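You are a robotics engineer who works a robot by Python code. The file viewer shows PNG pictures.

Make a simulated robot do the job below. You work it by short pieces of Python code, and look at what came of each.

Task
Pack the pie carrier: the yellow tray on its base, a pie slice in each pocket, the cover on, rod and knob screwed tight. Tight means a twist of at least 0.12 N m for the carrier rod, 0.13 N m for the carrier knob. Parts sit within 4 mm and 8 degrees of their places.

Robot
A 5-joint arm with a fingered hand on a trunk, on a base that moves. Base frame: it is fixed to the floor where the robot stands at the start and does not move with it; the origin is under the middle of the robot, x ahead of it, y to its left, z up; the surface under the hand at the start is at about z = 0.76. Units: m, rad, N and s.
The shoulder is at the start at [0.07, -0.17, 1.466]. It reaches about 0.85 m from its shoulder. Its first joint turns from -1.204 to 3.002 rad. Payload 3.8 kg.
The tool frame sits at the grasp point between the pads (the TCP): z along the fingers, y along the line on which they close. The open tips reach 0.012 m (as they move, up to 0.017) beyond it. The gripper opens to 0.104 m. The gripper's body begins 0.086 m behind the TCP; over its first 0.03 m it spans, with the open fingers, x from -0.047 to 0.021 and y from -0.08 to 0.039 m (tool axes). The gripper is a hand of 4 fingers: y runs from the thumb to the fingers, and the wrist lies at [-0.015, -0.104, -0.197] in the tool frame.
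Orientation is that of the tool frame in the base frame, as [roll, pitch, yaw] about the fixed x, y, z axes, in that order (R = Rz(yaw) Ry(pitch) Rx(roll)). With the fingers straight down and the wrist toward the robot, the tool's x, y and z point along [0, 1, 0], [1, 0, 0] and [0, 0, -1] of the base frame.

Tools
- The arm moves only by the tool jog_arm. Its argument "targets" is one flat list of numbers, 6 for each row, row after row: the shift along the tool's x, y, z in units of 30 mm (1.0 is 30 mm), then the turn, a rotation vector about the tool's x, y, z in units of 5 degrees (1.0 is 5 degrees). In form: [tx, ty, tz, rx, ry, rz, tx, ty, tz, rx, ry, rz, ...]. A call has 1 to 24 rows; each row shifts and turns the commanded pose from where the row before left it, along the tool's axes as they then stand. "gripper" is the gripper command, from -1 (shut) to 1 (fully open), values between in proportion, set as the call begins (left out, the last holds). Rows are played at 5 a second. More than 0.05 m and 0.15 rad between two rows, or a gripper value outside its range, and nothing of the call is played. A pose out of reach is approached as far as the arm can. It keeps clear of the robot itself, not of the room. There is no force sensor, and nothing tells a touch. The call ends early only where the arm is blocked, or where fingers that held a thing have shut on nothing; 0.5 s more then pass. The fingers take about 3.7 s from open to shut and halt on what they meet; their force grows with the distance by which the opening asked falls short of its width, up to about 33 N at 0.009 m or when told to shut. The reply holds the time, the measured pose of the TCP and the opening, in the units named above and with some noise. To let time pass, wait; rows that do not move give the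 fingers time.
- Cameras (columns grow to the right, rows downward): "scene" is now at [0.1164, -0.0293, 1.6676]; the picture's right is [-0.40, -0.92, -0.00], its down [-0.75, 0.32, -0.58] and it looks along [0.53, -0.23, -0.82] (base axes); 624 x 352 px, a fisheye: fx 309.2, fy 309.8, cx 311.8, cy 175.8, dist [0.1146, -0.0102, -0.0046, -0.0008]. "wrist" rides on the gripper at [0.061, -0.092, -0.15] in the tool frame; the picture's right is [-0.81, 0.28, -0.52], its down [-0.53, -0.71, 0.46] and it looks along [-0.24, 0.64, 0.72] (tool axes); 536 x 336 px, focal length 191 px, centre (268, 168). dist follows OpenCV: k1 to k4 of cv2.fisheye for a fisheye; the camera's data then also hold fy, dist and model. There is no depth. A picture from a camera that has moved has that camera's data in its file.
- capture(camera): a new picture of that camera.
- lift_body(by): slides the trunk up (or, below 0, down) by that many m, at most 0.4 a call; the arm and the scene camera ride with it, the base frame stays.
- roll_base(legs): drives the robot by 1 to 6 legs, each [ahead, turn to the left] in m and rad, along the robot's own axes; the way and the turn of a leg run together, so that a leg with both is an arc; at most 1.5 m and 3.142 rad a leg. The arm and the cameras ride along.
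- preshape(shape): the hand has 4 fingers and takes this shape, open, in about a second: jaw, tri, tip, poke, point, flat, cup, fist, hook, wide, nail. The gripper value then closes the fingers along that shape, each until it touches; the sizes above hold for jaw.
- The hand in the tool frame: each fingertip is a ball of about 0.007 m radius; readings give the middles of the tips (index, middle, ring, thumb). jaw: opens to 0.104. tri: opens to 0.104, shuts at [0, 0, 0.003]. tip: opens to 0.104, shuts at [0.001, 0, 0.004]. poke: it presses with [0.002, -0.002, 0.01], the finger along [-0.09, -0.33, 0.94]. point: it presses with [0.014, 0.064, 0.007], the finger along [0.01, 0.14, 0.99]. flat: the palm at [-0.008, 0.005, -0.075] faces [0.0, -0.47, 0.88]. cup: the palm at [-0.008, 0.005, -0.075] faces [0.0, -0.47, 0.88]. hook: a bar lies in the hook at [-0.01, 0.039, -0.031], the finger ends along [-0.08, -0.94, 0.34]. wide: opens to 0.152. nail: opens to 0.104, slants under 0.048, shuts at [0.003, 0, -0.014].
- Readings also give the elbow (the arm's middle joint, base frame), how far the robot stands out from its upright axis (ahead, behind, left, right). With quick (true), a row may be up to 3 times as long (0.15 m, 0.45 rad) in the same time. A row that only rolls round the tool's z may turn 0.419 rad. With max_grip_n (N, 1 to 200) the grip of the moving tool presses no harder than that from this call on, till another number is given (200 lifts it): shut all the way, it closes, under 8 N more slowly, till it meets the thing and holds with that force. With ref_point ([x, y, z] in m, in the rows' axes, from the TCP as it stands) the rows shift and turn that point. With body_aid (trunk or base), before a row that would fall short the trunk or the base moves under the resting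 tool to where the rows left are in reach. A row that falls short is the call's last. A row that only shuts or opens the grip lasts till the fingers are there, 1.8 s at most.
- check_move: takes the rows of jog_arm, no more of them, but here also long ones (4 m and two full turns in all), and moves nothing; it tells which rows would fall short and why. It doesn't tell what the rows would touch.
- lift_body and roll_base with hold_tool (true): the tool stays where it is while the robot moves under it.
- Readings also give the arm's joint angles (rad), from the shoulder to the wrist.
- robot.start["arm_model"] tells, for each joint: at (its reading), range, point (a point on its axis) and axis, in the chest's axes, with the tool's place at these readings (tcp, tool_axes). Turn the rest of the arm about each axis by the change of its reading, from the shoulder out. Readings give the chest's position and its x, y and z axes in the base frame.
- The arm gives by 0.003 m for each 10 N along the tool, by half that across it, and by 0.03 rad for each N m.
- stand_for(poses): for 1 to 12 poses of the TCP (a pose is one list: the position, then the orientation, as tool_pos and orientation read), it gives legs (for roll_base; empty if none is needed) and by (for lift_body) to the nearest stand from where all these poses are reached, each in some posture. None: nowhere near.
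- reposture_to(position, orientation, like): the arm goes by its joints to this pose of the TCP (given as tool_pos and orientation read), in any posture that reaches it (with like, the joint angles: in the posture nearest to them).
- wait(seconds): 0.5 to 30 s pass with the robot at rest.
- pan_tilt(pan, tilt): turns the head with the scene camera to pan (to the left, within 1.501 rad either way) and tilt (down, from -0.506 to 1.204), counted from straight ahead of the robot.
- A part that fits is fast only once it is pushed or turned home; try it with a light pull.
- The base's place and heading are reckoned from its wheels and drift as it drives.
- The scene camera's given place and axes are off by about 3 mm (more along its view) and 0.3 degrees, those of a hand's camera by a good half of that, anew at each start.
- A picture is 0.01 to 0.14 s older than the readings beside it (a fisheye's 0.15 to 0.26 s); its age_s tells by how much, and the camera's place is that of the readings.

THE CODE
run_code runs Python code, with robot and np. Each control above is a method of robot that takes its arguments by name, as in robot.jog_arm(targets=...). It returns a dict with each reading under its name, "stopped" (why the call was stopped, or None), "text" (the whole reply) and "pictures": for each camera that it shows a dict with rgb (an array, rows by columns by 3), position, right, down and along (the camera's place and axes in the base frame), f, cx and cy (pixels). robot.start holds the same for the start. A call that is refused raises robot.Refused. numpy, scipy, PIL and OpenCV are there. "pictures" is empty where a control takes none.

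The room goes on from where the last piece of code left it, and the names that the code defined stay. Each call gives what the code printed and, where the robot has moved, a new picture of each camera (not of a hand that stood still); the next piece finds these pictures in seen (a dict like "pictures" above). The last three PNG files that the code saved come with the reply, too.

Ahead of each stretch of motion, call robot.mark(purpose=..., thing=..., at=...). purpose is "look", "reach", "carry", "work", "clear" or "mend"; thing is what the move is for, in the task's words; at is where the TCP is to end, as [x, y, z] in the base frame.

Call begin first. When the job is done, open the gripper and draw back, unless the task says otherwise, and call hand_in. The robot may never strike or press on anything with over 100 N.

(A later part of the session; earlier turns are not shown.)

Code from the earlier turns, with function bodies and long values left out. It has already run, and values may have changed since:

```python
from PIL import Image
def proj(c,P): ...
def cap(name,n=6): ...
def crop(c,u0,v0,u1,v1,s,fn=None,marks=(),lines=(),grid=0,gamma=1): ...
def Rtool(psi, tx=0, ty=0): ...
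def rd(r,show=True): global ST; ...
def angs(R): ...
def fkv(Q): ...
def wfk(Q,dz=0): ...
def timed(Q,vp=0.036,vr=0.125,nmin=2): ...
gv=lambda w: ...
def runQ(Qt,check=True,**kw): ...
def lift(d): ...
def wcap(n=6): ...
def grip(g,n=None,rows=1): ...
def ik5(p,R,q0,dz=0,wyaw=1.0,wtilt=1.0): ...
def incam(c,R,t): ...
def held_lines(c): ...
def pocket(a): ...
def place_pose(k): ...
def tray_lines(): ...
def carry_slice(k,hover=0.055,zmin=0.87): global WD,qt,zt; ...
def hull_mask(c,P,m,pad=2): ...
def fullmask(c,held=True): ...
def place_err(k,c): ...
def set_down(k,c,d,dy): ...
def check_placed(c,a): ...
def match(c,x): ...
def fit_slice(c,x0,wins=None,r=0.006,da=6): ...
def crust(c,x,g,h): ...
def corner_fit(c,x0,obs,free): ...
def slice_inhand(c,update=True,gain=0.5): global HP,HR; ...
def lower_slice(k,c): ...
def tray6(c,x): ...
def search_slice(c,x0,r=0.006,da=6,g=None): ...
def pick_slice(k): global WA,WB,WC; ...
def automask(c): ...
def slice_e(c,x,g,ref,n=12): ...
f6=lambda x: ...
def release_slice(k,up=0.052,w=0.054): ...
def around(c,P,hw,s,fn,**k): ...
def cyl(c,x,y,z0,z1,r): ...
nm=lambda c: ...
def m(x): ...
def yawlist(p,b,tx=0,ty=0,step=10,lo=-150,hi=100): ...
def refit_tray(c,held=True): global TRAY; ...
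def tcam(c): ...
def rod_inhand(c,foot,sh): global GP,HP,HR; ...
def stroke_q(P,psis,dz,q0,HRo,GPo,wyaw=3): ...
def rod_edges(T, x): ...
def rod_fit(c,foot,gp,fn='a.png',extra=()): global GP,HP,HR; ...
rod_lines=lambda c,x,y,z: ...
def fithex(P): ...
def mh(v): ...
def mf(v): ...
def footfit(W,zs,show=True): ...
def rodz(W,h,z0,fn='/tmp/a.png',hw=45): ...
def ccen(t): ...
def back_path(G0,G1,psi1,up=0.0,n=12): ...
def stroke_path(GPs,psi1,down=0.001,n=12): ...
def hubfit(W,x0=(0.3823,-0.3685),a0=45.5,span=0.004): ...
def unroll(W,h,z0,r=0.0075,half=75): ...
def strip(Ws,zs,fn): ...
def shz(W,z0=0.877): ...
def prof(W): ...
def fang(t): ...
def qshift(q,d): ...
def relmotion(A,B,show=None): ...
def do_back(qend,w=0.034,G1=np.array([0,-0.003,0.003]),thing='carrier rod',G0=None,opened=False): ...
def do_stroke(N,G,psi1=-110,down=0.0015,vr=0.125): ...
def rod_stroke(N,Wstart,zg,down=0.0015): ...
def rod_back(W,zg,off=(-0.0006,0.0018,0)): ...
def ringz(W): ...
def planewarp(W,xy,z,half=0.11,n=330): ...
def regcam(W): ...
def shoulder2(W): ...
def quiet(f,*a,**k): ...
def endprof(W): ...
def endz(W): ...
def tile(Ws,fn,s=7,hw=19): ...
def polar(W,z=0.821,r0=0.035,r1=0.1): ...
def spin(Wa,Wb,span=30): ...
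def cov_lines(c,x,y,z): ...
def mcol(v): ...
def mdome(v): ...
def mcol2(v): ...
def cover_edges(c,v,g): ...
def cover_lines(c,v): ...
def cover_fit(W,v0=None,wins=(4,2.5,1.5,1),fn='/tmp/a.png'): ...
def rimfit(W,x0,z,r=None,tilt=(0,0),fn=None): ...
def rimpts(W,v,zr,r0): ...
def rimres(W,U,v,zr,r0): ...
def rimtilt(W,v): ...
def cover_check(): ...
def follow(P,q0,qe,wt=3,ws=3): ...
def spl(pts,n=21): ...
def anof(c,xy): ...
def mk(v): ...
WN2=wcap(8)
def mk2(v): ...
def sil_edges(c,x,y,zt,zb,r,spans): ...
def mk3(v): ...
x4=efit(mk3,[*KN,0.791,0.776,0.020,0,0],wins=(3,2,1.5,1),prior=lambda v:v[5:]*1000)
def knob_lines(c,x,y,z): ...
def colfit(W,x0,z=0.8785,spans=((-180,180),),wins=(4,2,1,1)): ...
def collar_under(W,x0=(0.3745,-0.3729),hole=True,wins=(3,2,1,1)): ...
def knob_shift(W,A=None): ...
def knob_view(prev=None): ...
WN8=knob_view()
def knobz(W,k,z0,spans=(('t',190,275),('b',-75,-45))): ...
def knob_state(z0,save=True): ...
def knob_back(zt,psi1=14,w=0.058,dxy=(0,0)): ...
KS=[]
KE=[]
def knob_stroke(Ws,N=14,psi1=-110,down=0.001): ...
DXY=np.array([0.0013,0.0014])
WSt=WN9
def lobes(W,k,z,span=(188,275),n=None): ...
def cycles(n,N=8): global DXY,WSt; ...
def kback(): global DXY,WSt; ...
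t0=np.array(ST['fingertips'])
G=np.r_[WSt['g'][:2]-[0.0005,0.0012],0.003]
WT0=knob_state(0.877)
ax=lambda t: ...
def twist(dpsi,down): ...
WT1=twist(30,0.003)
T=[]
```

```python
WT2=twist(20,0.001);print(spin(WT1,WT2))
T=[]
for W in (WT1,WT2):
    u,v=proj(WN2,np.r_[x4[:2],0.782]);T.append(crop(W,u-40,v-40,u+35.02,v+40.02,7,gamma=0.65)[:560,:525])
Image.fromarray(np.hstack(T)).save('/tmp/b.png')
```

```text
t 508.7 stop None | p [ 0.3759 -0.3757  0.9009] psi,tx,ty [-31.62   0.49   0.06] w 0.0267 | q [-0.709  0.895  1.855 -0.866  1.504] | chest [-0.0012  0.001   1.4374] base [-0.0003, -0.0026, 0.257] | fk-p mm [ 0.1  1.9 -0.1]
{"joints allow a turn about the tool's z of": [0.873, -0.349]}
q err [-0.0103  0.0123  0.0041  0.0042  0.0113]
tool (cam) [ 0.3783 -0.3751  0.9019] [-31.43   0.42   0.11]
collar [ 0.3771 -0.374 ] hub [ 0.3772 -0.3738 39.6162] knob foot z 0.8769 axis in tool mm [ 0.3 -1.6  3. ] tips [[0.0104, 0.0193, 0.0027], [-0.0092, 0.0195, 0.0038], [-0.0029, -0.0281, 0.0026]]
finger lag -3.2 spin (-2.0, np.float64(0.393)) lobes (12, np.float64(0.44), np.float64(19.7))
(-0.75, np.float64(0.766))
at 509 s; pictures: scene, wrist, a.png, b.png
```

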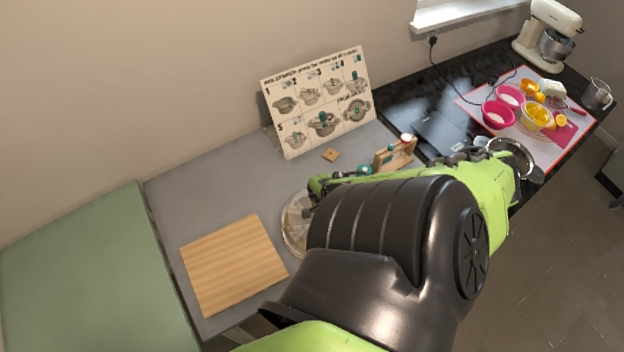

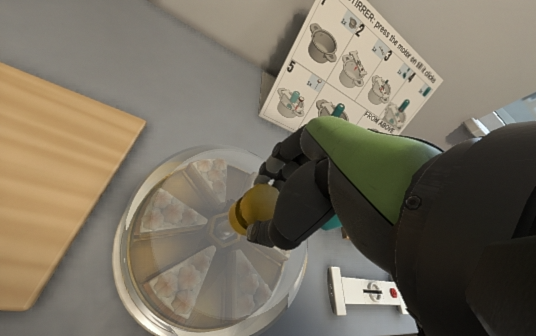

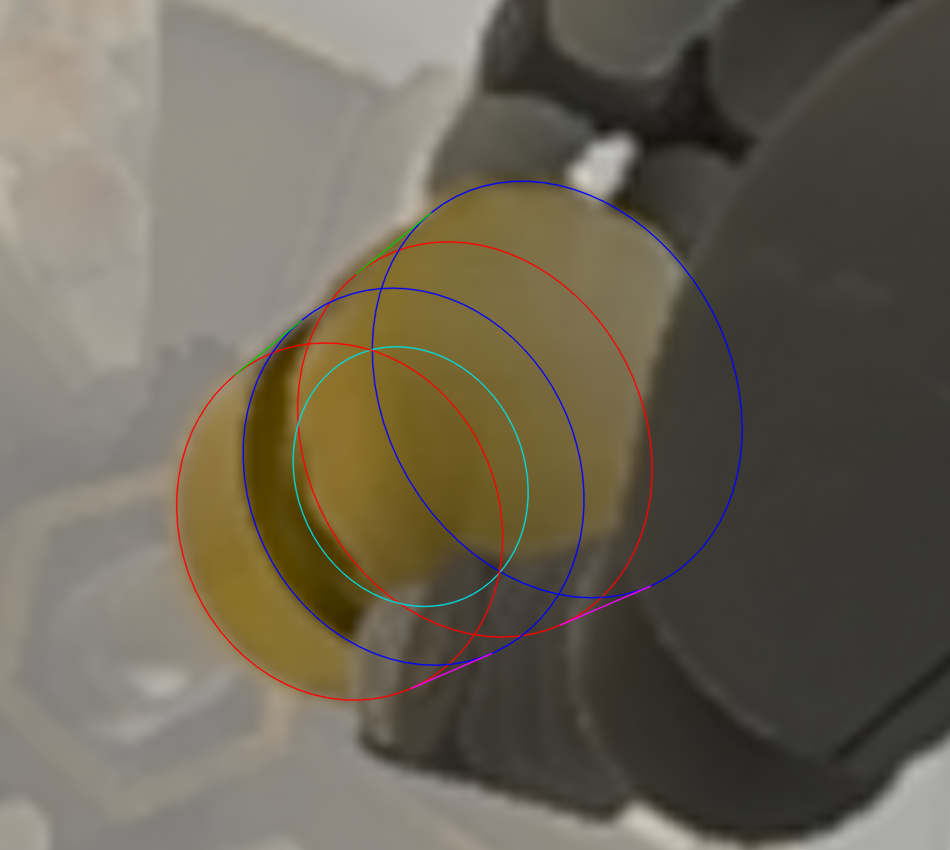

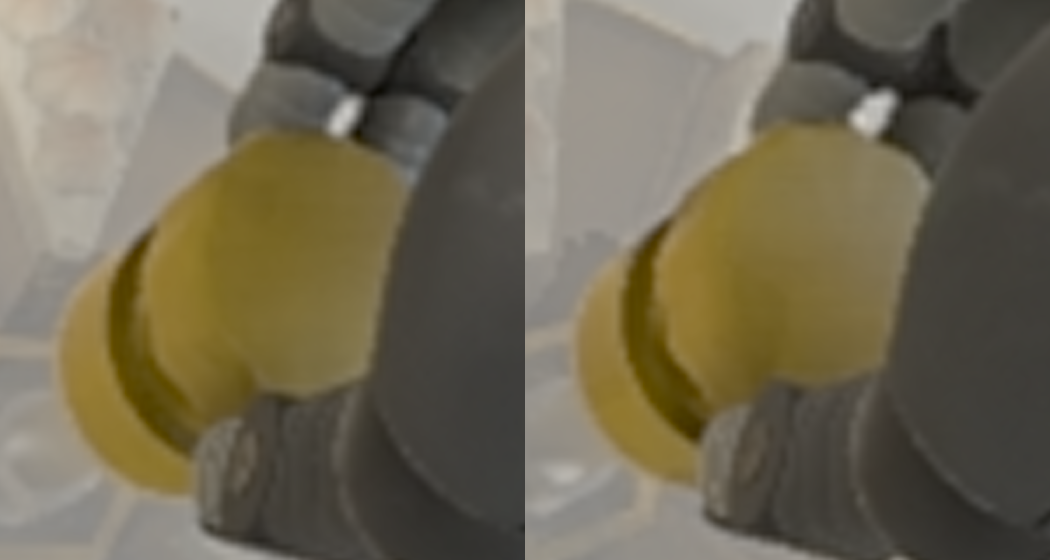

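```python
WTS=[WT0,WT1,WT2]
for i in range(3):
    W=twist(26,0.0);P_=WTS[-1];WTS.append(W);s=spin(P_,W);print('step spin',s,'hub',W['h'][2])
    lag=ax(W['tips'])-ax(t0)
    if s[0]<-4 or W['h'][2]<P_['h'][2]-5 or abs(lag)>12: print('resists');break
T=[]
for W in WTS[-2:]:
    u,v=proj(WN2,np.r_[x4[:2],0.782]);T.append(crop(W,u-40,v-40,u+35.02,v+40.02,7,gamma=0.65)[:560,:525])
Image.fromarray(np.hstack(T)).save('/tmp/b.png')
```

```text
t 510.3 stop None | p [ 0.3745 -0.3758  0.9009] psi,tx,ty [-57.4    0.78   0.06] w 0.0254 | q [-0.565  0.768  1.871 -1.244  1.703] | chest [-0.0004  0.0011  1.4376] base [-0.0003, -0.0026, 0.257] | fk-p mm [0.5 0.9 0.3]
{"joints allow a turn about the tool's z of": [0.349, -0.698]}
q err [-0.0084  0.0058  0.0038  0.0058  0.0062]
tool (cam) [ 0.3756 -0.378   0.9023] [-57.37   0.57   0.08]
collar [ 0.375  -0.3765] hub [ 0.3751 -0.376  41.7154] knob foot z 0.8767 axis in tool mm [ 0.3 -1.5  3. ] tips [[0.0089, 0.0203, 0.0031], [-0.0092, 0.0195, 0.0038], [-0.0029, -0.0281, 0.0026]]
finger lag -2.3 spin (-2.0, np.float64(0.152)) lobes (12, np.float64(0.31), np.float64(24.4))
step spin (-1.75, np.float64(0.656)) hub 41.71544432248902
t 511.9 stop None | p [ 0.3736 -0.377   0.9018] psi,tx,ty [-83.24   0.02   0.  ] w 0.0252 | q [-0.4    0.66   1.815 -1.58   1.923] | chest [0.0007 0.0012 1.4381] base [-0.0003, -0.0026, 0.257] | fk-p mm [-0.5  1.7 -0.4]
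{"joints allow a turn about the tool's z of": [0.0, -0.175]}
q err [-0.0058  0.0007  0.0038 -0.0003  0.0023]
tool (cam) [ 0.3736 -0.3776  0.9012] [-83.13  -0.16   0.01]
collar [ 0.3747 -0.3759] hub [ 0.375  -0.3754 43.3995] knob foot z 0.8756 axis in tool mm [ 1.2 -1.5  3. ] tips [[0.0099, 0.0203, 0.0032], [-0.01, 0.0213, 0.0026], [-0.0029, -0.0281, 0.0026]]
finger lag -2.3 spin (-17.0, np.float64(0.116)) lobes (12, np.float64(0.49), np.float64(27.0))
step spin (-1.0, np.float64(0.673)) hub 43.39952330722153
t 513.7 stop None | p [ 0.3742 -0.3758  0.9005] psi,tx,ty [-109.04   -2.84    0.4 ] w 0.0255 | q [-0.216  0.576  1.677 -1.855  2.171] | chest [0.0006 0.0006 1.4392] base [-0.0003, -0.0026, 0.257] | fk-p mm [0.6 0.9 2.1]
{"joints allow a turn about the tool's z of": [0.0, 0.0]}
q err [ 0.0106 -0.003  -0.008  -0.0025 -0.0147]
tool (cam) [ 0.3724 -0.3773  0.9014] [-108.91   -2.89    0.46]
collar [ 0.3725 -0.3775] hub [ 0.3729 -0.377  41.4479] knob foot z 0.8762 axis in tool mm [0.1 0.  3. ] tips [[0.0099, 0.0203, 0.0032], [-0.0093, 0.0226, 0.0038], [-0.0053, -0.026, 0.002]]
finger lag -5.7 spin (14.75, np.float64(0.196)) lobes (12, np.float64(0.5), np.float64(7.0))
step spin (-0.75, np.float64(0.466)) hub 41.4479340528316
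at 514 s; pictures: scene, wrist, a.png, b.png
```

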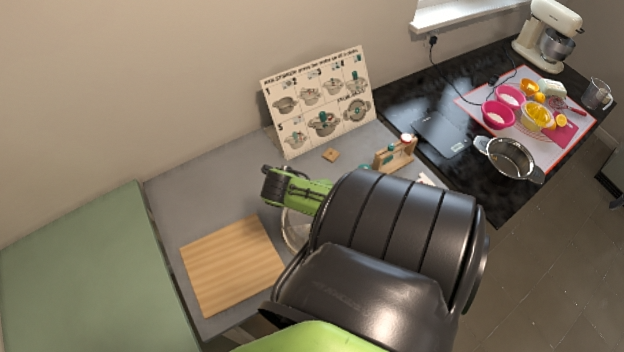

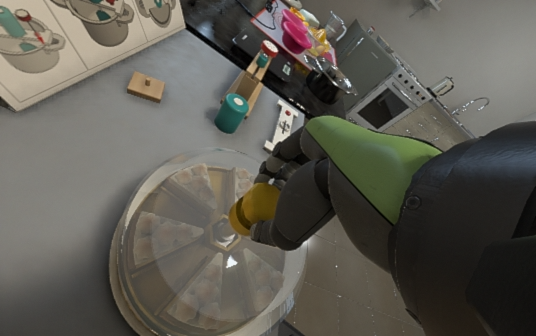

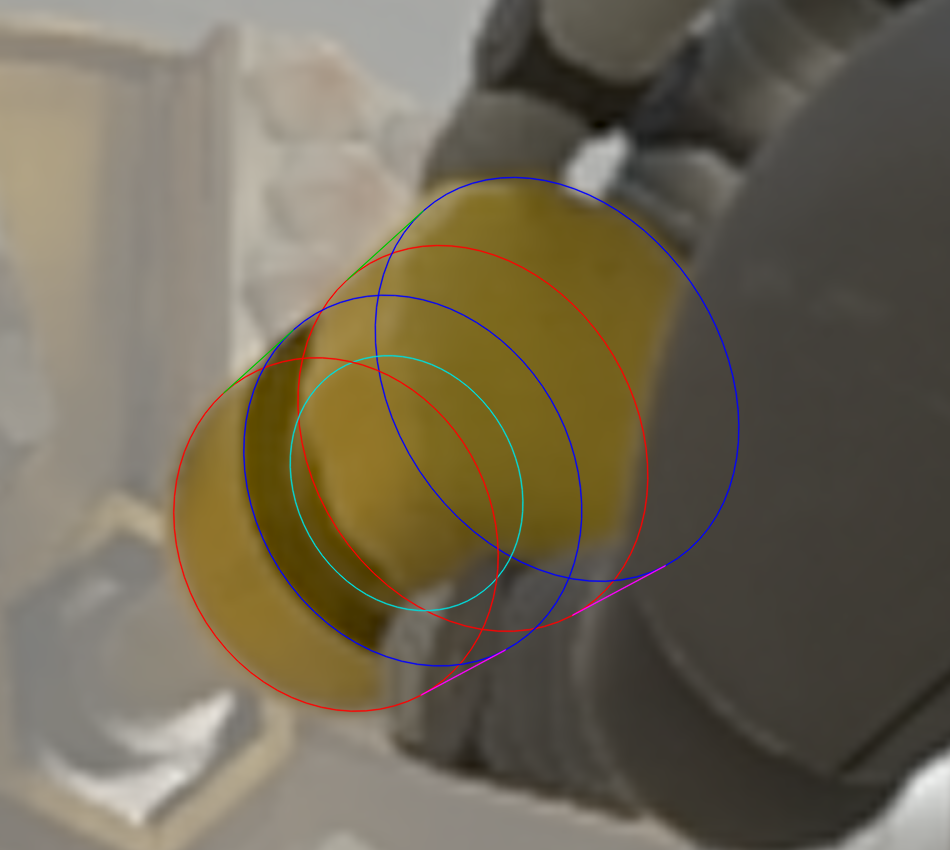

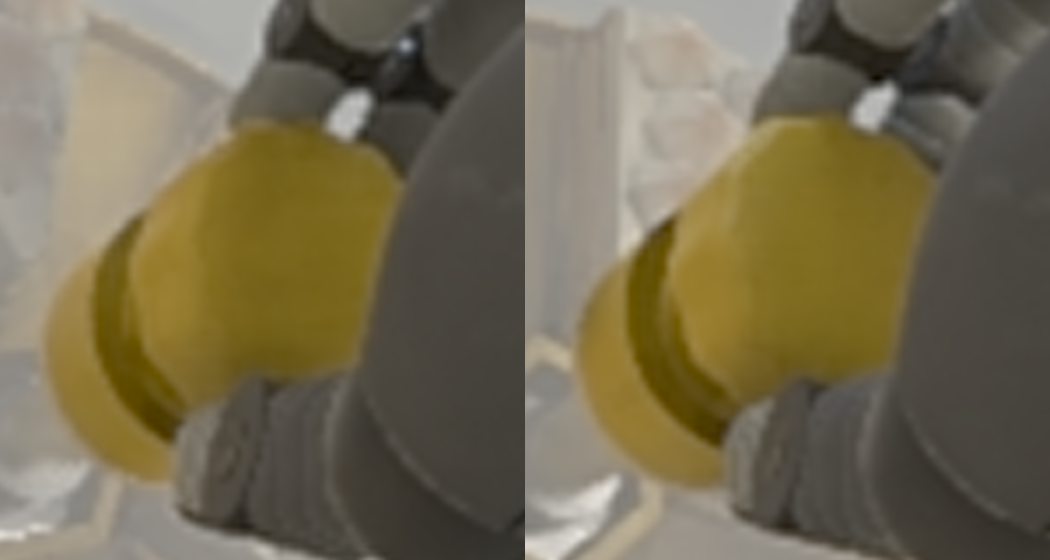

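```python
T=[]
LST=[WN8,KE[0],KE[2],KE[4],KE[6],KE[8],KE[-1],WTS[-1]]
for W in LST:
    u,v=proj(W,np.r_[W['k'],0.8785]);T.append(crop(W,u-26,v-22,u+8.02,v+26.02,9,gamma=0.55)[:432,:306])
Image.fromarray(np.vstack([np.hstack(T[:4]),np.hstack(T[4:])])).save('/tmp/a.png')
for W in [WN8]+KE+[WTS[-1]]:
    print(round(W.get('z',0),4),np.round((W['k']-W['h'][:2])*1e3,1),endz(W),spin(WN8,W))
SC=cap('scene',6)
```

```text
0 [ 0.2 -0.2] [787.42 803.39] (0.0, np.float64(1.0))
0.881 [ 0.1 -0.4] [787.58 803.22] (0.25, np.float64(0.971))
0.8803 [ 0.4 -0.2] [787.45 802.79] (0.0, np.float64(0.933))
0.8798 [ 0.  -0.1] [787.29 802.39] (0.0, np.float64(0.986))
0.8796 [-0.1 -0.1] [787.66 802.9 ] (0.0, np.float64(0.963))
0.879 [-0.1 -0.3] [787.5  802.96] (-0.25, np.float64(0.975))
0.8793 [-0.1 -0.2] [787.24 803.  ] (0.25, np.float64(0.958))
0.8787 [ 0.3 -0.4] [787.34 803.32] (0.0, np.float64(0.983))
0.8782 [-0.2 -0.2] [787.76 802.7 ] (0.0, np.float64(0.959))
0.8778 [-0.3 -0. ] [787.62 803.63] (-0.25, np.float64(0.985))
0.8775 [ 0.  -0.2] [787.51 803.99] (-0.25, np.float64(0.978))
0.8768 [-0.2 -0.3] [787.49 803.71] (0.5, np.float64(0.969))
0.8762 [-0.4 -0.5] [787.46 802.81] (-0.5, np.float64(0.971))
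at 514 s; pictures: a.png
```

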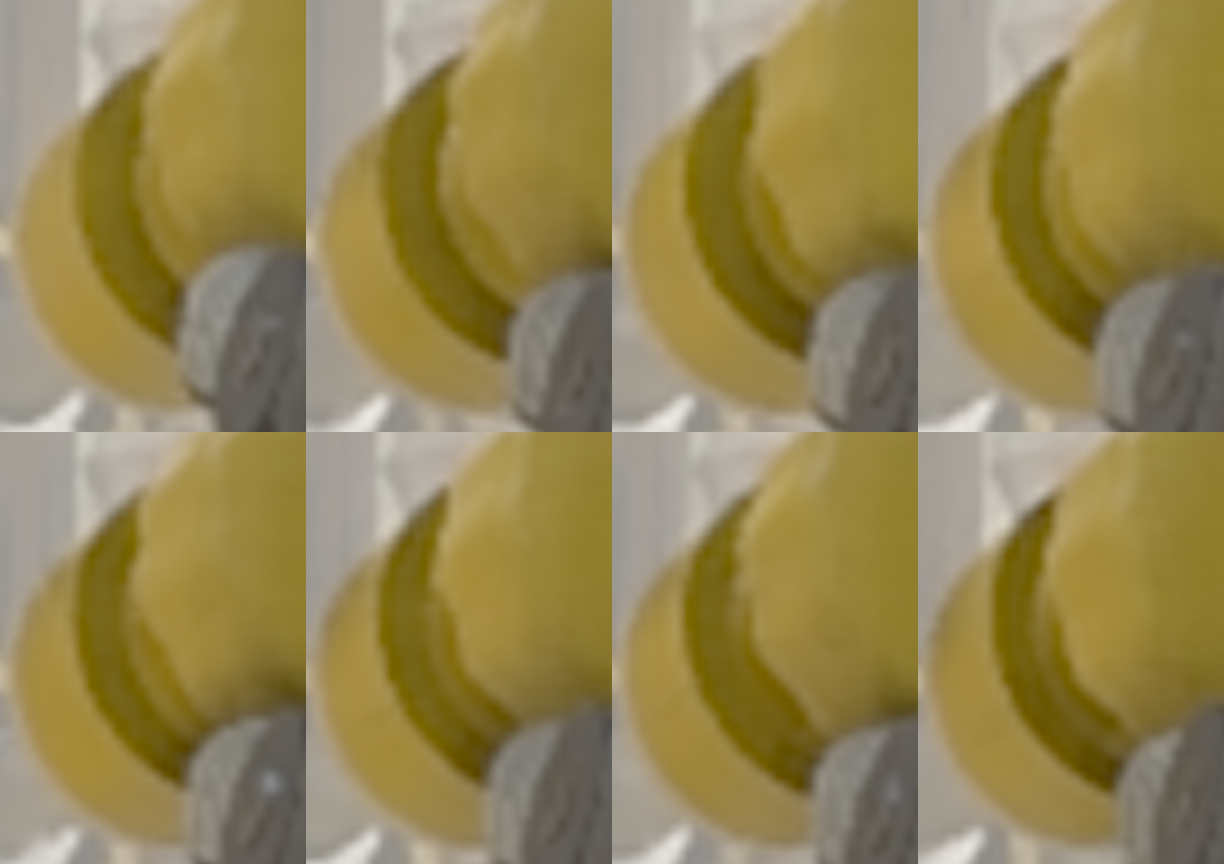

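```python
def firm_stroke():
    global t0,G,WT0
    robot.mark(purpose='work',thing='carrier knob',at=[float(x) for x in ST['p']])
    quiet(grip,-1,28);t0=np.array(ST['fingertips']);G=np.r_[WSt['g'][:2]-[0.0005,0.0012],0.003];print(ccen(t0),G)
    WT0=knob_state(0.8765);out=[WT0]
    for ref,dn in ((WTS0[1],0.003),(WTS0[3],0.0005),(WTS0[4],0),(WTS0[5],0)):
        psi=angs(wfk(ST['q'])[1][0])[0];Q,P=stroke_path(G,angs(ref['tR'])[0]-0.3,dn,n=6);Qt=timed(Q,vr=0.12);p,R,_=wfk(Qt)
        robot.mark(purpose='work',thing='carrier knob',at=[float(x) for x in p[-1]])
        if not runQ(Qt): return out,True
        W=knob_state(0.8765);out.append(W);lag=ax(W['tips'])-ax(t0);s=spin(ref,W);print('finger lag',round(lag,1),'spin',s,'lobes',lobes(W,W['k'],W['z'],n=12))
        if abs(s[0])>2.5 or abs(lag)>11: print('resists');return out,True
    return out,False
WTS0=list(WTS)
kback()
WTS1,res=firm_stroke()
```

```text
tool (cam) [ 0.376  -0.3695  0.8986] [16.47 -4.44 -2.11]
collar [ 0.3739 -0.3717] hub [ 0.3748 -0.3707 42.6512] knob foot z 0.8772 axis in tool mm [-1.4 -2.9  2.8] tips [[0.0094, 0.0359, 0.0035], [-0.009, 0.0368, 0.0033], [-0.0009, -0.0367, 0.0025]]
lobes (12, np.float64(0.45), np.float64(9.8)) lag -12.3
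(array([-0.0009, -0.0034]), np.float64(0.024754096244470565)) [-0.0019 -0.0041  0.003 ]
tool (cam) [ 0.3761 -0.3697  0.8983] [16.34 -4.51 -2.03]
collar [ 0.374  -0.3717] hub [ 0.3749 -0.3708 42.3738] knob foot z 0.8776 axis in tool mm [-1.2 -2.8  2.8] tips [[0.0086, 0.0195, 0.0037], [-0.0094, 0.0199, 0.0032], [-0.0003, -0.0281, 0.0031]]
t 522.7 stop None | p [ 0.3748 -0.3721  0.8957] psi,tx,ty [-10.53   0.26   0.34] w 0.0265 | q [-0.799  0.983  1.791 -0.527  1.323] | chest [ 0.0006 -0.0009  1.4355] base [-0.0003, -0.0026, 0.257] | fk-p mm [-1.   0.  -0.7]
{"joints allow a turn about the tool's z of": [0.175, 0.0]}
q err [-0.0239  0.0241  0.0104  0.0203  0.0122]
tool (cam) [ 0.375  -0.372   0.8938] [-10.39   0.15   0.29]
collar [ 0.3748 -0.3742] hub [ 0.3751 -0.3738 40.1794] knob foot z 0.8766 axis in tool mm [-2.2  0.2  3. ] tips [[0.0107, 0.0183, 0.004], [-0.0085, 0.0203, 0.0045], [-0.0078, -0.0253, 0.0024]]
finger lag -11.4 spin (-0.75, np.float64(0.974)) lobes (12, np.float64(0.32), np.float64(5.7))
resists
at 523 s; pictures: scene, wrist, a.png
```

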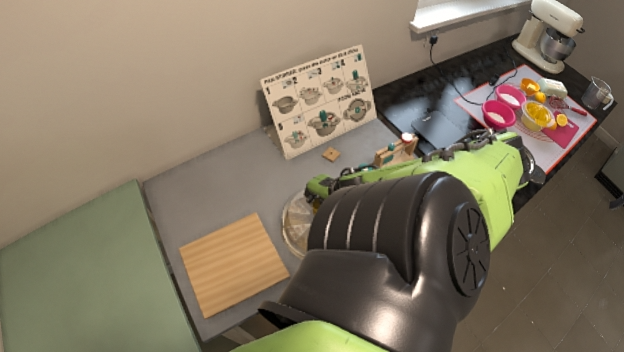

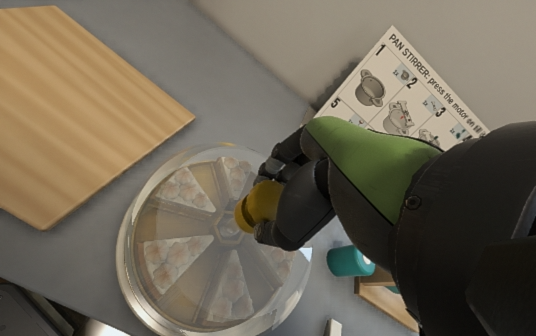

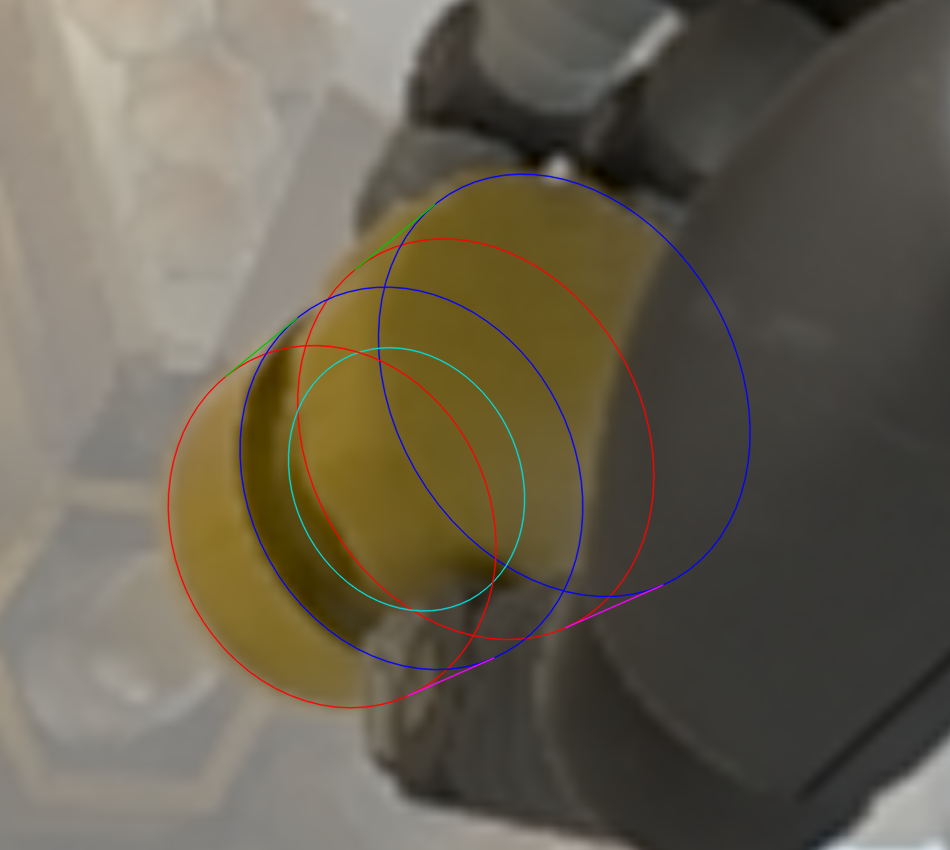

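```python
def twist_to(psi1,ref,dn=0):
    Q,P=stroke_path(G,psi1,dn,n=6);Qt=timed(Q,vr=0.09);p,R,_=wfk(Qt)
    robot.mark(purpose='work',thing='carrier knob',at=[float(x) for x in p[-1]])
    runQ(Qt);W=knob_state(0.8765);print('finger lag',round(ax(W['tips'])-ax(t0),1),'spin',spin(ref,W),'lobes',lobes(W,W['k'],W['z'],n=12));return W
G=np.array([-0.0022,-0.002,0.003])
WT5=twist_to(-30,WTS0[2])
T=[]
for W in (WTS1[0],WTS1[1],WT5):
    u,v=proj(WN2,np.r_[x4[:2],0.782]);T.append(crop(W,u-35,v-40,u+35.02,v+40.02,6,gamma=0.65)[:480,:420])
Image.fromarray(np.hstack(T)).save('/tmp/b.png')
```

```text
t 524.4 stop None | p [ 0.3743 -0.3743  0.8928] psi,tx,ty [-29.85   1.12  -0.46] w 0.0254 | q [-0.707  0.88   1.841 -0.845  1.463] | chest [ 0.0012 -0.0018  1.4345] base [-0.0003, -0.0026, 0.257] | fk-p mm [-0.4 -0.8 -1.7]
{"joints allow a turn about the tool's z of": [0.349, -0.175]}
q err [ 0.0069 -0.0092 -0.0088 -0.003  -0.0175]
tool (cam) [ 0.3748 -0.3744  0.8917] [-29.84   1.01  -0.46]
collar [ 0.3761 -0.3749] hub [ 0.3765 -0.3742 37.2742] knob foot z 0.8783 axis in tool mm [0.2 1.4 3. ] tips [[0.0085, 0.0189, 0.004], [-0.01, 0.0178, 0.0028], [-0.0027, -0.0229, 0.0017]]
finger lag -2.8 spin (-4.25, np.float64(0.943)) lobes (12, np.float64(0.59), np.float64(28.5))
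at 524 s; pictures: scene, wrist, a.png, b.png
```

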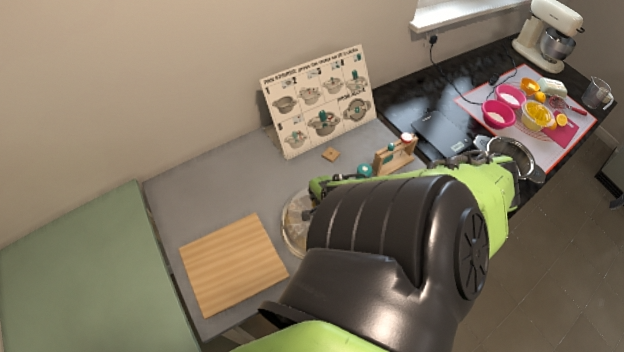

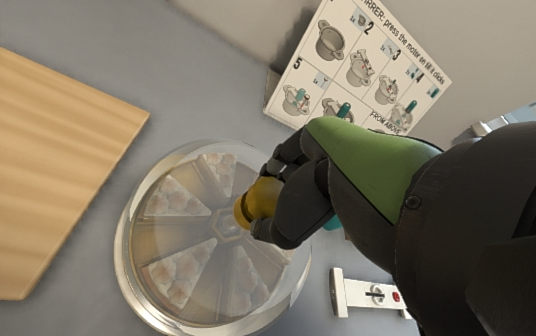

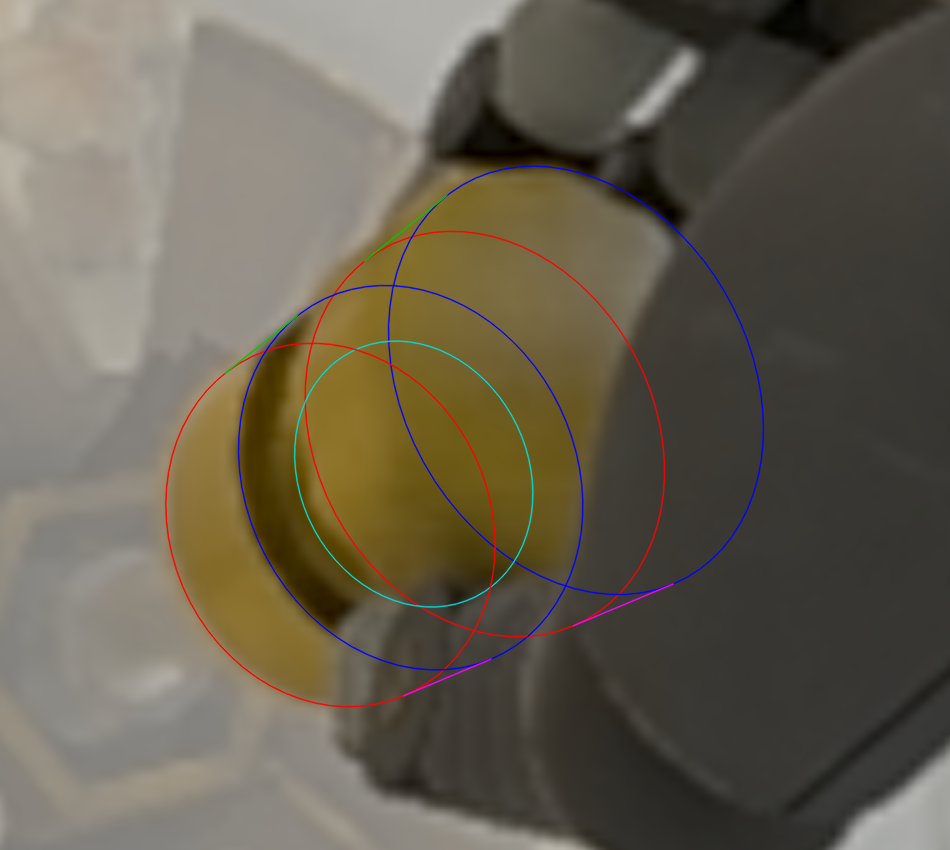

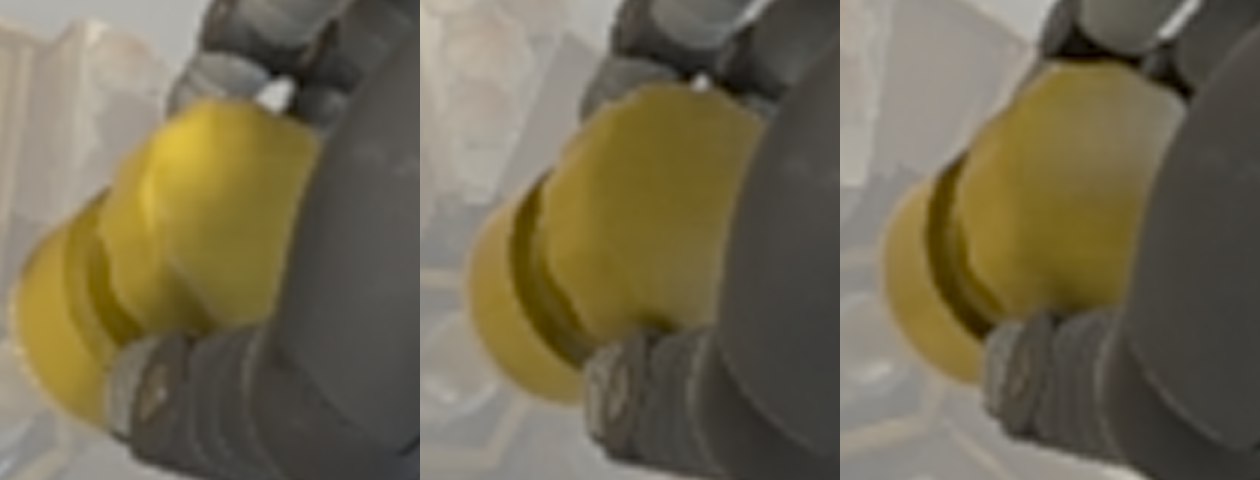

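```python
robot.mark(purpose='work',thing='carrier knob',at=[0.375,-0.375,0.9035])
qA=ST['q'].copy();grip(gv(0.056));print(ST['q']-qA,(wfk(ST['q'])[0]-wfk(qA)[0])*1e3)
WT6=knob_state(0.8765);relmotion(WT5,WT6);print(spin(WTS0[2],WT6),lobes(WT6,WT6['k'],WT6['z'],n=12))
zc=(ST['p'][2]+WT6['tp'][2])/2
lift(0.904-zc)
WT7=knob_state(0.8765);print(spin(WTS0[2],WT7),lobes(WT7,WT7['k'],WT7['z'],n=12))
```

```text
t 525.8 stop None | p [ 0.3759 -0.3736  0.8965] psi,tx,ty [-31.1    0.78  -0.23] w 0.0569 | q [-0.705  0.887  1.85  -0.864  1.489] | chest [ 0.     -0.0011  1.4355] base [-0.0003, -0.0026, 0.257] | fk-p mm [ 0.  -1.8 -0.1]
{"joints allow a turn about the tool's z of": [0.349, -0.175]}
tips [[0.0077, 0.035, 0.0037], [-0.0089, 0.0358, 0.0042], [-0.0246, -0.0072, -0.0567], [0.0, -0.0359, 0.0034]]
[ 0.002  0.007  0.009 -0.019  0.026] [[ 2.5385 -0.4511  3.4542]]
tool (cam) [ 0.3759 -0.3744  0.8962] [-31.06   0.59  -0.26]
collar [ 0.3758 -0.3753] hub [ 0.376  -0.3749 38.6692] knob foot z 0.8768 axis in tool mm [-0.7  0.4  3. ] tips [[0.0077, 0.035, 0.0037], [-0.0089, 0.0358, 0.0042], [0.0, -0.0359, 0.0034]]
n 240 rot deg [ 0.048 -0.46  -1.123] tcp shift mm [ 0.77 -0.59  3.26] med 0.135
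(-4.75, np.float64(0.953)) (12, np.float64(0.36), np.float64(24.2))
t 526.6 stop None | p [ 0.3764 -0.3752  0.9036] psi,tx,ty [-31.1    0.78  -0.23] w 0.0569 | q [-0.698  0.88   1.843 -0.86   1.478] | chest [ 0.0001 -0.0008  1.4461] base [-0.0003, -0.0026, 0.257] | fk-p mm [0.6 0.1 2. ]
tool (cam) [ 0.3767 -0.3755  0.9026] [-31.12   0.63  -0.15]
collar [ 0.3761 -0.376 ] hub [ 0.3763 -0.3752 37.0492] knob foot z 0.8751 axis in tool mm [-0.8 -0.2  3. ] tips [[0.0077, 0.035, 0.0037], [-0.0089, 0.0358, 0.0042], [0.0, -0.0359, 0.0034]]
(-4.75, np.float64(0.947)) (12, np.float64(0.31), np.float64(18.8))
at 527 s; pictures: scene, wrist, a.png
```

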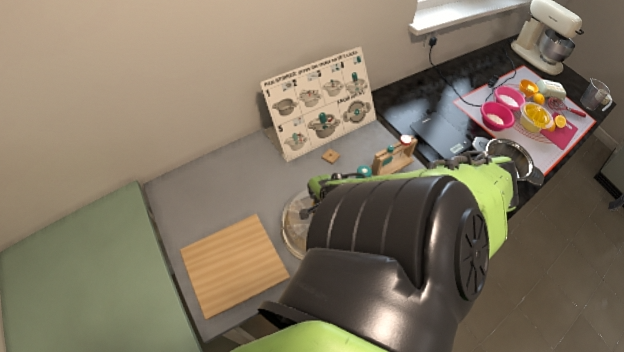

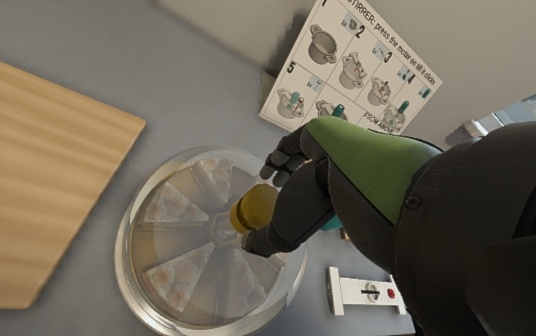

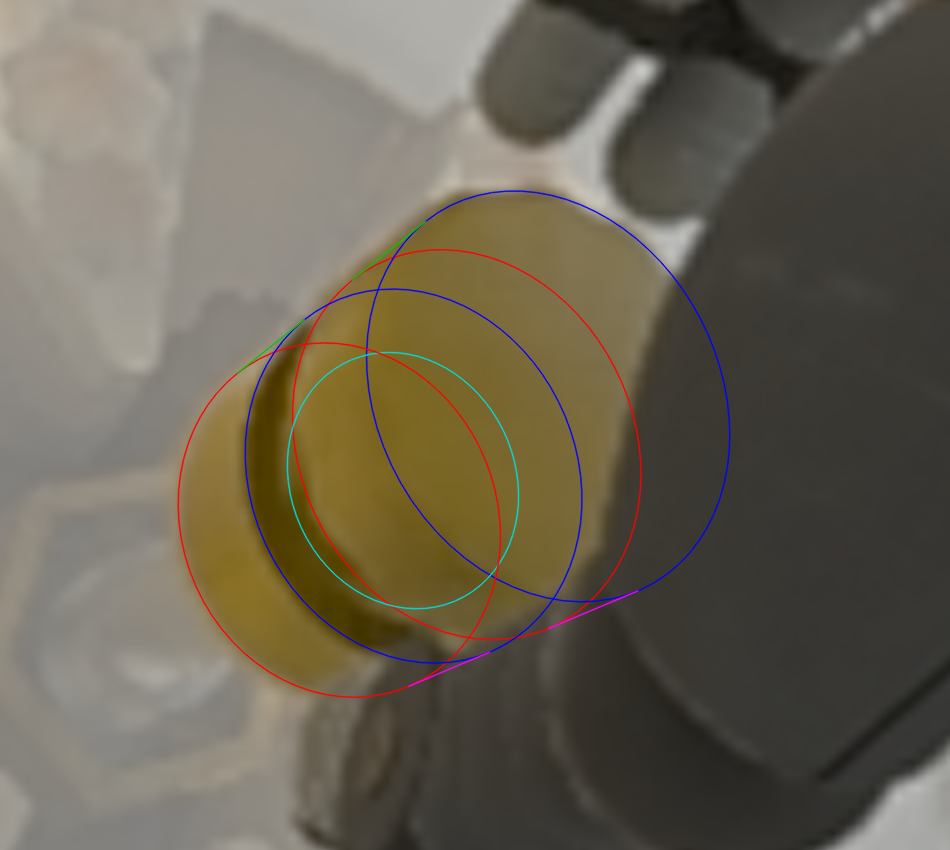

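```python
robot.mark(purpose='work',thing='carrier knob',at=[float(x) for x in ST['p']])
grip(-1,16);t0=np.array(ST['fingertips']);G=np.r_[WT7['g'][:2]-[0.0005,0.0012],0.003];print(ccen(t0),G)
WT8=knob_state(0.8762);print(lobes(WT8,WT8['k'],WT8['z'],n=12))
WT9=twist_to(-47,WT8,dn=0.001)
robot.mark(purpose='clear',thing='carrier knob',at=[0.375,-0.375,0.94])
qA=ST['q'].copy();grip(gv(0.07));print(ST['q']-qA)
WT10=knob_state(0.8762);relmotion(WT9,WT10);print(spin(WT9,WT10),lobes(WT10,WT10['k'],WT10['z'],n=12))
T=[]
for W in (WT8,WT9,WT10):
    u,v=proj(WN2,np.r_[x4[:2],0.782]);T.append(crop(W,u-35,v-40,u+35.02,v+40.02,6,gamma=0.65)[:480,:420])
Image.fromarray(np.hstack(T)).save('/tmp/b.png')
```

```text
t 528.7 stop None | p [ 0.3759 -0.3742  0.9054] psi,tx,ty [-31.1    0.78  -0.23] w 0.033 | q [-0.7    0.881  1.847 -0.862  1.482] | chest [ 0.     -0.0009  1.446 ] base [-0.0003, -0.0026, 0.257] | fk-p mm [ 0.7 -0.1  0.7]
{"joints allow a turn about the tool's z of": [1.047, -0.175]}
tips [[0.0077, 0.0217, 0.0037], [-0.009, 0.0226, 0.0033], [-0.0254, -0.0055, -0.0637], [0.0002, -0.0263, 0.0028]]
(array([-0.0019, -0.0014]), np.float64(0.025006790900349147)) [-0.0013 -0.0014  0.003 ]
tool (cam) [ 0.377  -0.375   0.9038] [-31.09   0.52  -0.27]
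collar [ 0.3766 -0.3758] hub [ 0.3771 -0.3754 37.1935] knob foot z 0.8764 axis in tool mm [-0.9  0.1  3. ] tips [[0.0077, 0.0217, 0.0037], [-0.009, 0.0226, 0.0033], [0.0002, -0.0263, 0.0028]]
(12, np.float64(0.45), np.float64(23.1))
t 530.2 stop None | p [ 0.3776 -0.3746  0.9048] psi,tx,ty [-46.51   1.01  -0.11] w 0.0314 | q [-0.616  0.805  1.862 -1.089  1.6  ] | chest [ 0.0002 -0.0001  1.4443] base [-0.0003, -0.0026, 0.257] | fk-p mm [-0.8  0.5 -0.5]
{"joints allow a turn about the tool's z of": [0.698, -0.524]}
q err [-0.0038  0.0049  0.0035  0.0038 -0.0031]
tool (cam) [ 0.3784 -0.3742  0.905 ] [-46.38   0.89  -0.08]
collar [ 0.3764 -0.3762] hub [ 0.3774 -0.3753 36.5944] knob foot z 0.8765 axis in tool mm [-2.8  0.1  3. ] tips [[0.0093, 0.0209, 0.0035], [-0.0079, 0.0241, 0.0036], [-0.0065, -0.0261, 0.0027]]
finger lag -9.4 spin (-0.75, np.float64(0.808)) lobes (12, np.float64(0.35), np.float64(20.7))
t 531.6 stop None | p [ 0.3755 -0.375   0.904 ] psi,tx,ty [-47.21   1.01  -0.29] w 0.0687 | q [-0.611  0.799  1.859 -1.101  1.6  ] | chest [-0.0008  0.      1.4451] base [-0.0003, -0.0026, 0.257] | fk-p mm [-0.7  0.3  0. ]
{"joints allow a turn about the tool's z of": [0.698, -0.524]}
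tips [[0.0073, 0.0423, 0.0035], [-0.0092, 0.0423, 0.0037], [-0.0257, -0.0074, -0.0555], [-0.0007, -0.0431, 0.0028]]
[ 0.005 -0.006 -0.003 -0.012  0.   ]
tool (cam) [ 0.3762 -0.3752  0.9041] [-47.1    1.02  -0.26]
collar [ 0.3763 -0.3766] hub [ 0.3769 -0.3757 37.6721] knob foot z 0.8758 axis in tool mm [-0.9  1.2  3. ] tips [[0.0073, 0.0423, 0.0035], [-0.0092, 0.0423, 0.0037], [-0.0007, -0.0431, 0.0028]]
n 398 rot deg [-0.09   0.215 -0.677] tcp shift mm [-2.   -0.66 -1.12] med 0.077
(-0.25, np.float64(0.988)) (12, np.float64(0.55), np.float64(22.2))
at 532 s; pictures: scene, wrist, a.png, b.png
```

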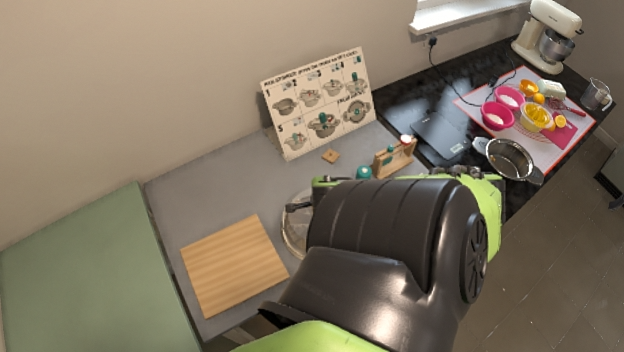

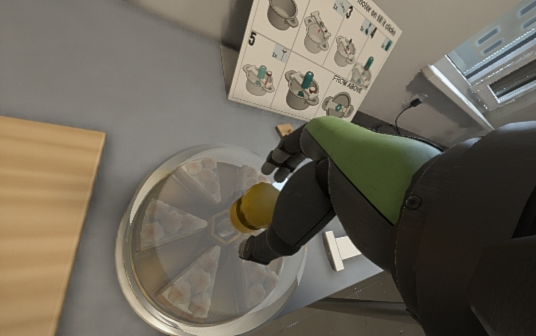

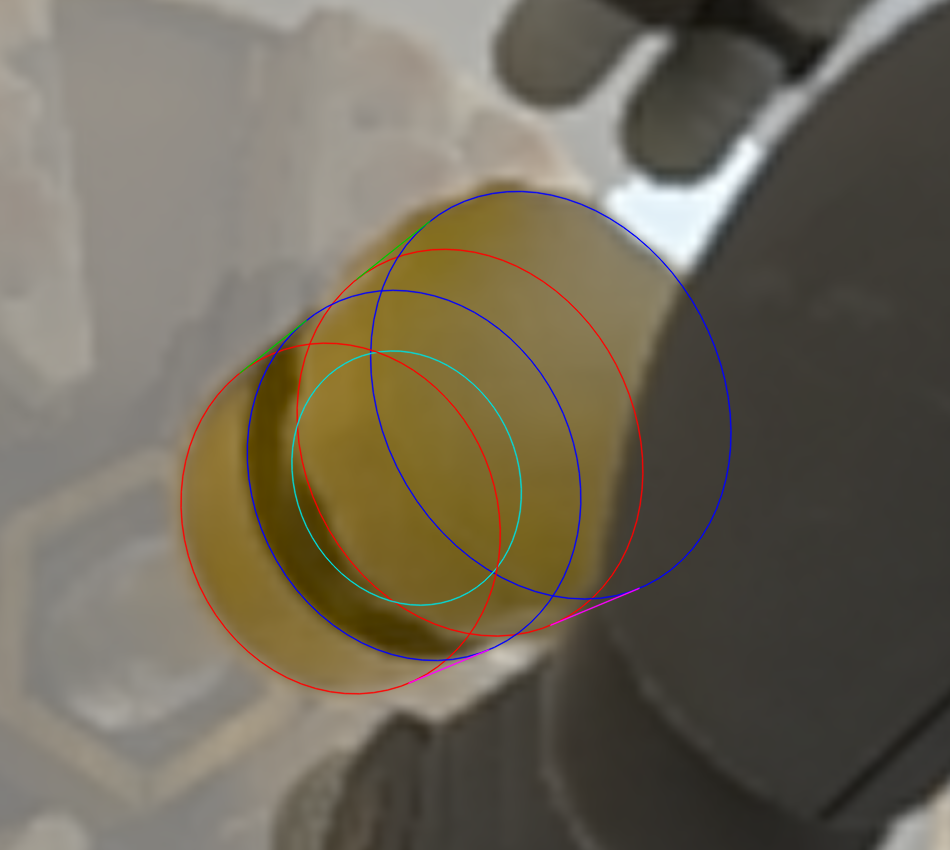

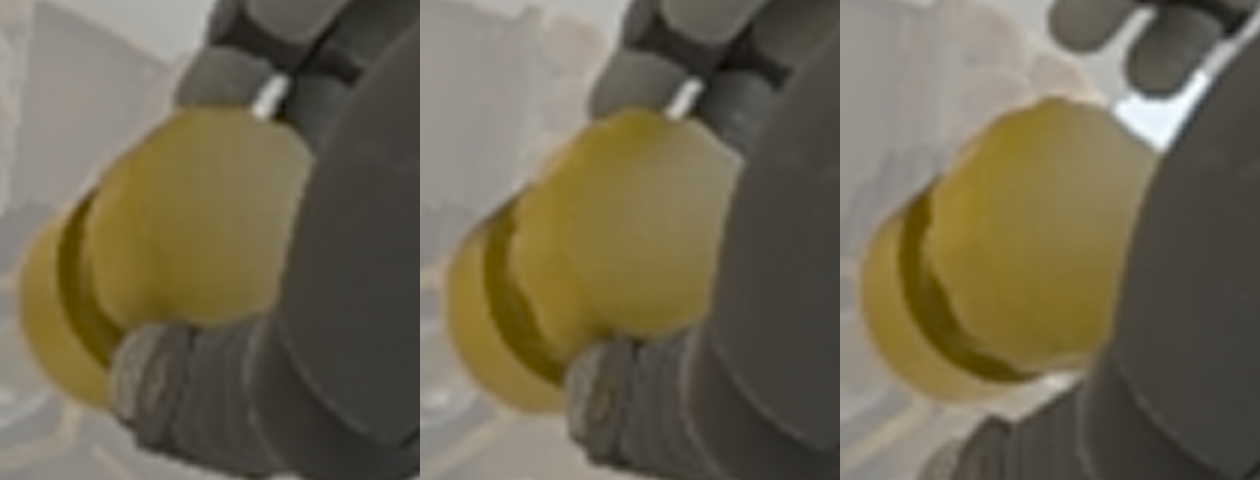

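```python
p0=wfk(ST['q'])[0][0];tgt=p0+[0.0,-0.05,0.11]
qe=ik5(tgt,Rtool(-47),ST['q'],wyaw=0.7);print(qe,angs(wfk(qe)[1][0]))
Q=follow(spl([p0,p0+[0,0,0.03],p0+[0,-0.015,0.072],tgt],13),ST['q'],qe,wt=0.3);Qt=timed(Q,vp=0.028);p,R,_=wfk(Qt)
for pp,RR in zip(p,R): print(np.round(pp,3),np.round(angs(RR),1))
assert np.linalg.norm((p[:,:2]-p0[:2])[p[:,2]<0.925],axis=1).max()<0.004
robot.mark(purpose='clear',thing='carrier knob',at=[float(x) for x in tgt])
ok=runQ(Qt,gripper=1.0)
WF1=wcap(10)
u,v=proj(WF1,np.array([0.376,-0.376,0.82]));crop(WF1,u-85,v-85,u+85,v+85,5.5,'/tmp/a.png',gamma=0.9)
```

```text
[-1.1158  1.5344  2.1407 -1.3343  2.4678] [-49.924  -11.7016  -2.202 ]
[ 0.375 -0.374  0.913] [-47.4   0.6   0.9]
[ 0.375 -0.374  0.932] [-47.9  -0.3   2.9]
[ 0.375 -0.38   0.955] [-48.4  -1.6   3.9]
[ 0.375 -0.39   0.976] [-48.9  -3.5   3.2]
[ 0.375 -0.404  0.995] [-49.5  -6.5   1.2]
[ 0.375 -0.417  1.008] [-49.8  -9.7  -1. ]
[ 0.375 -0.425  1.014] [-49.9 -11.7  -2.2]
t 533.5 stop None | p [ 0.3773 -0.4235  1.0119] psi,tx,ty [-49.87 -11.54  -1.81] w 0.1041 | q [-1.126  1.55   2.14  -1.328  2.491] | chest [ 0.0004 -0.0007  1.4446] base [-0.0003, -0.0026, 0.257] | fk-p mm [-0.2 -0.8  1.4]
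{"joints allow a turn about the tool's z of": [0.0, 0.0]}
q err [-0.0102  0.0156 -0.0007  0.0063  0.0232]
tool (cam) [ 0.378  -0.4253  1.0136] [-49.88 -11.7   -1.76]
at 533 s; pictures: scene, wrist, a.png
```

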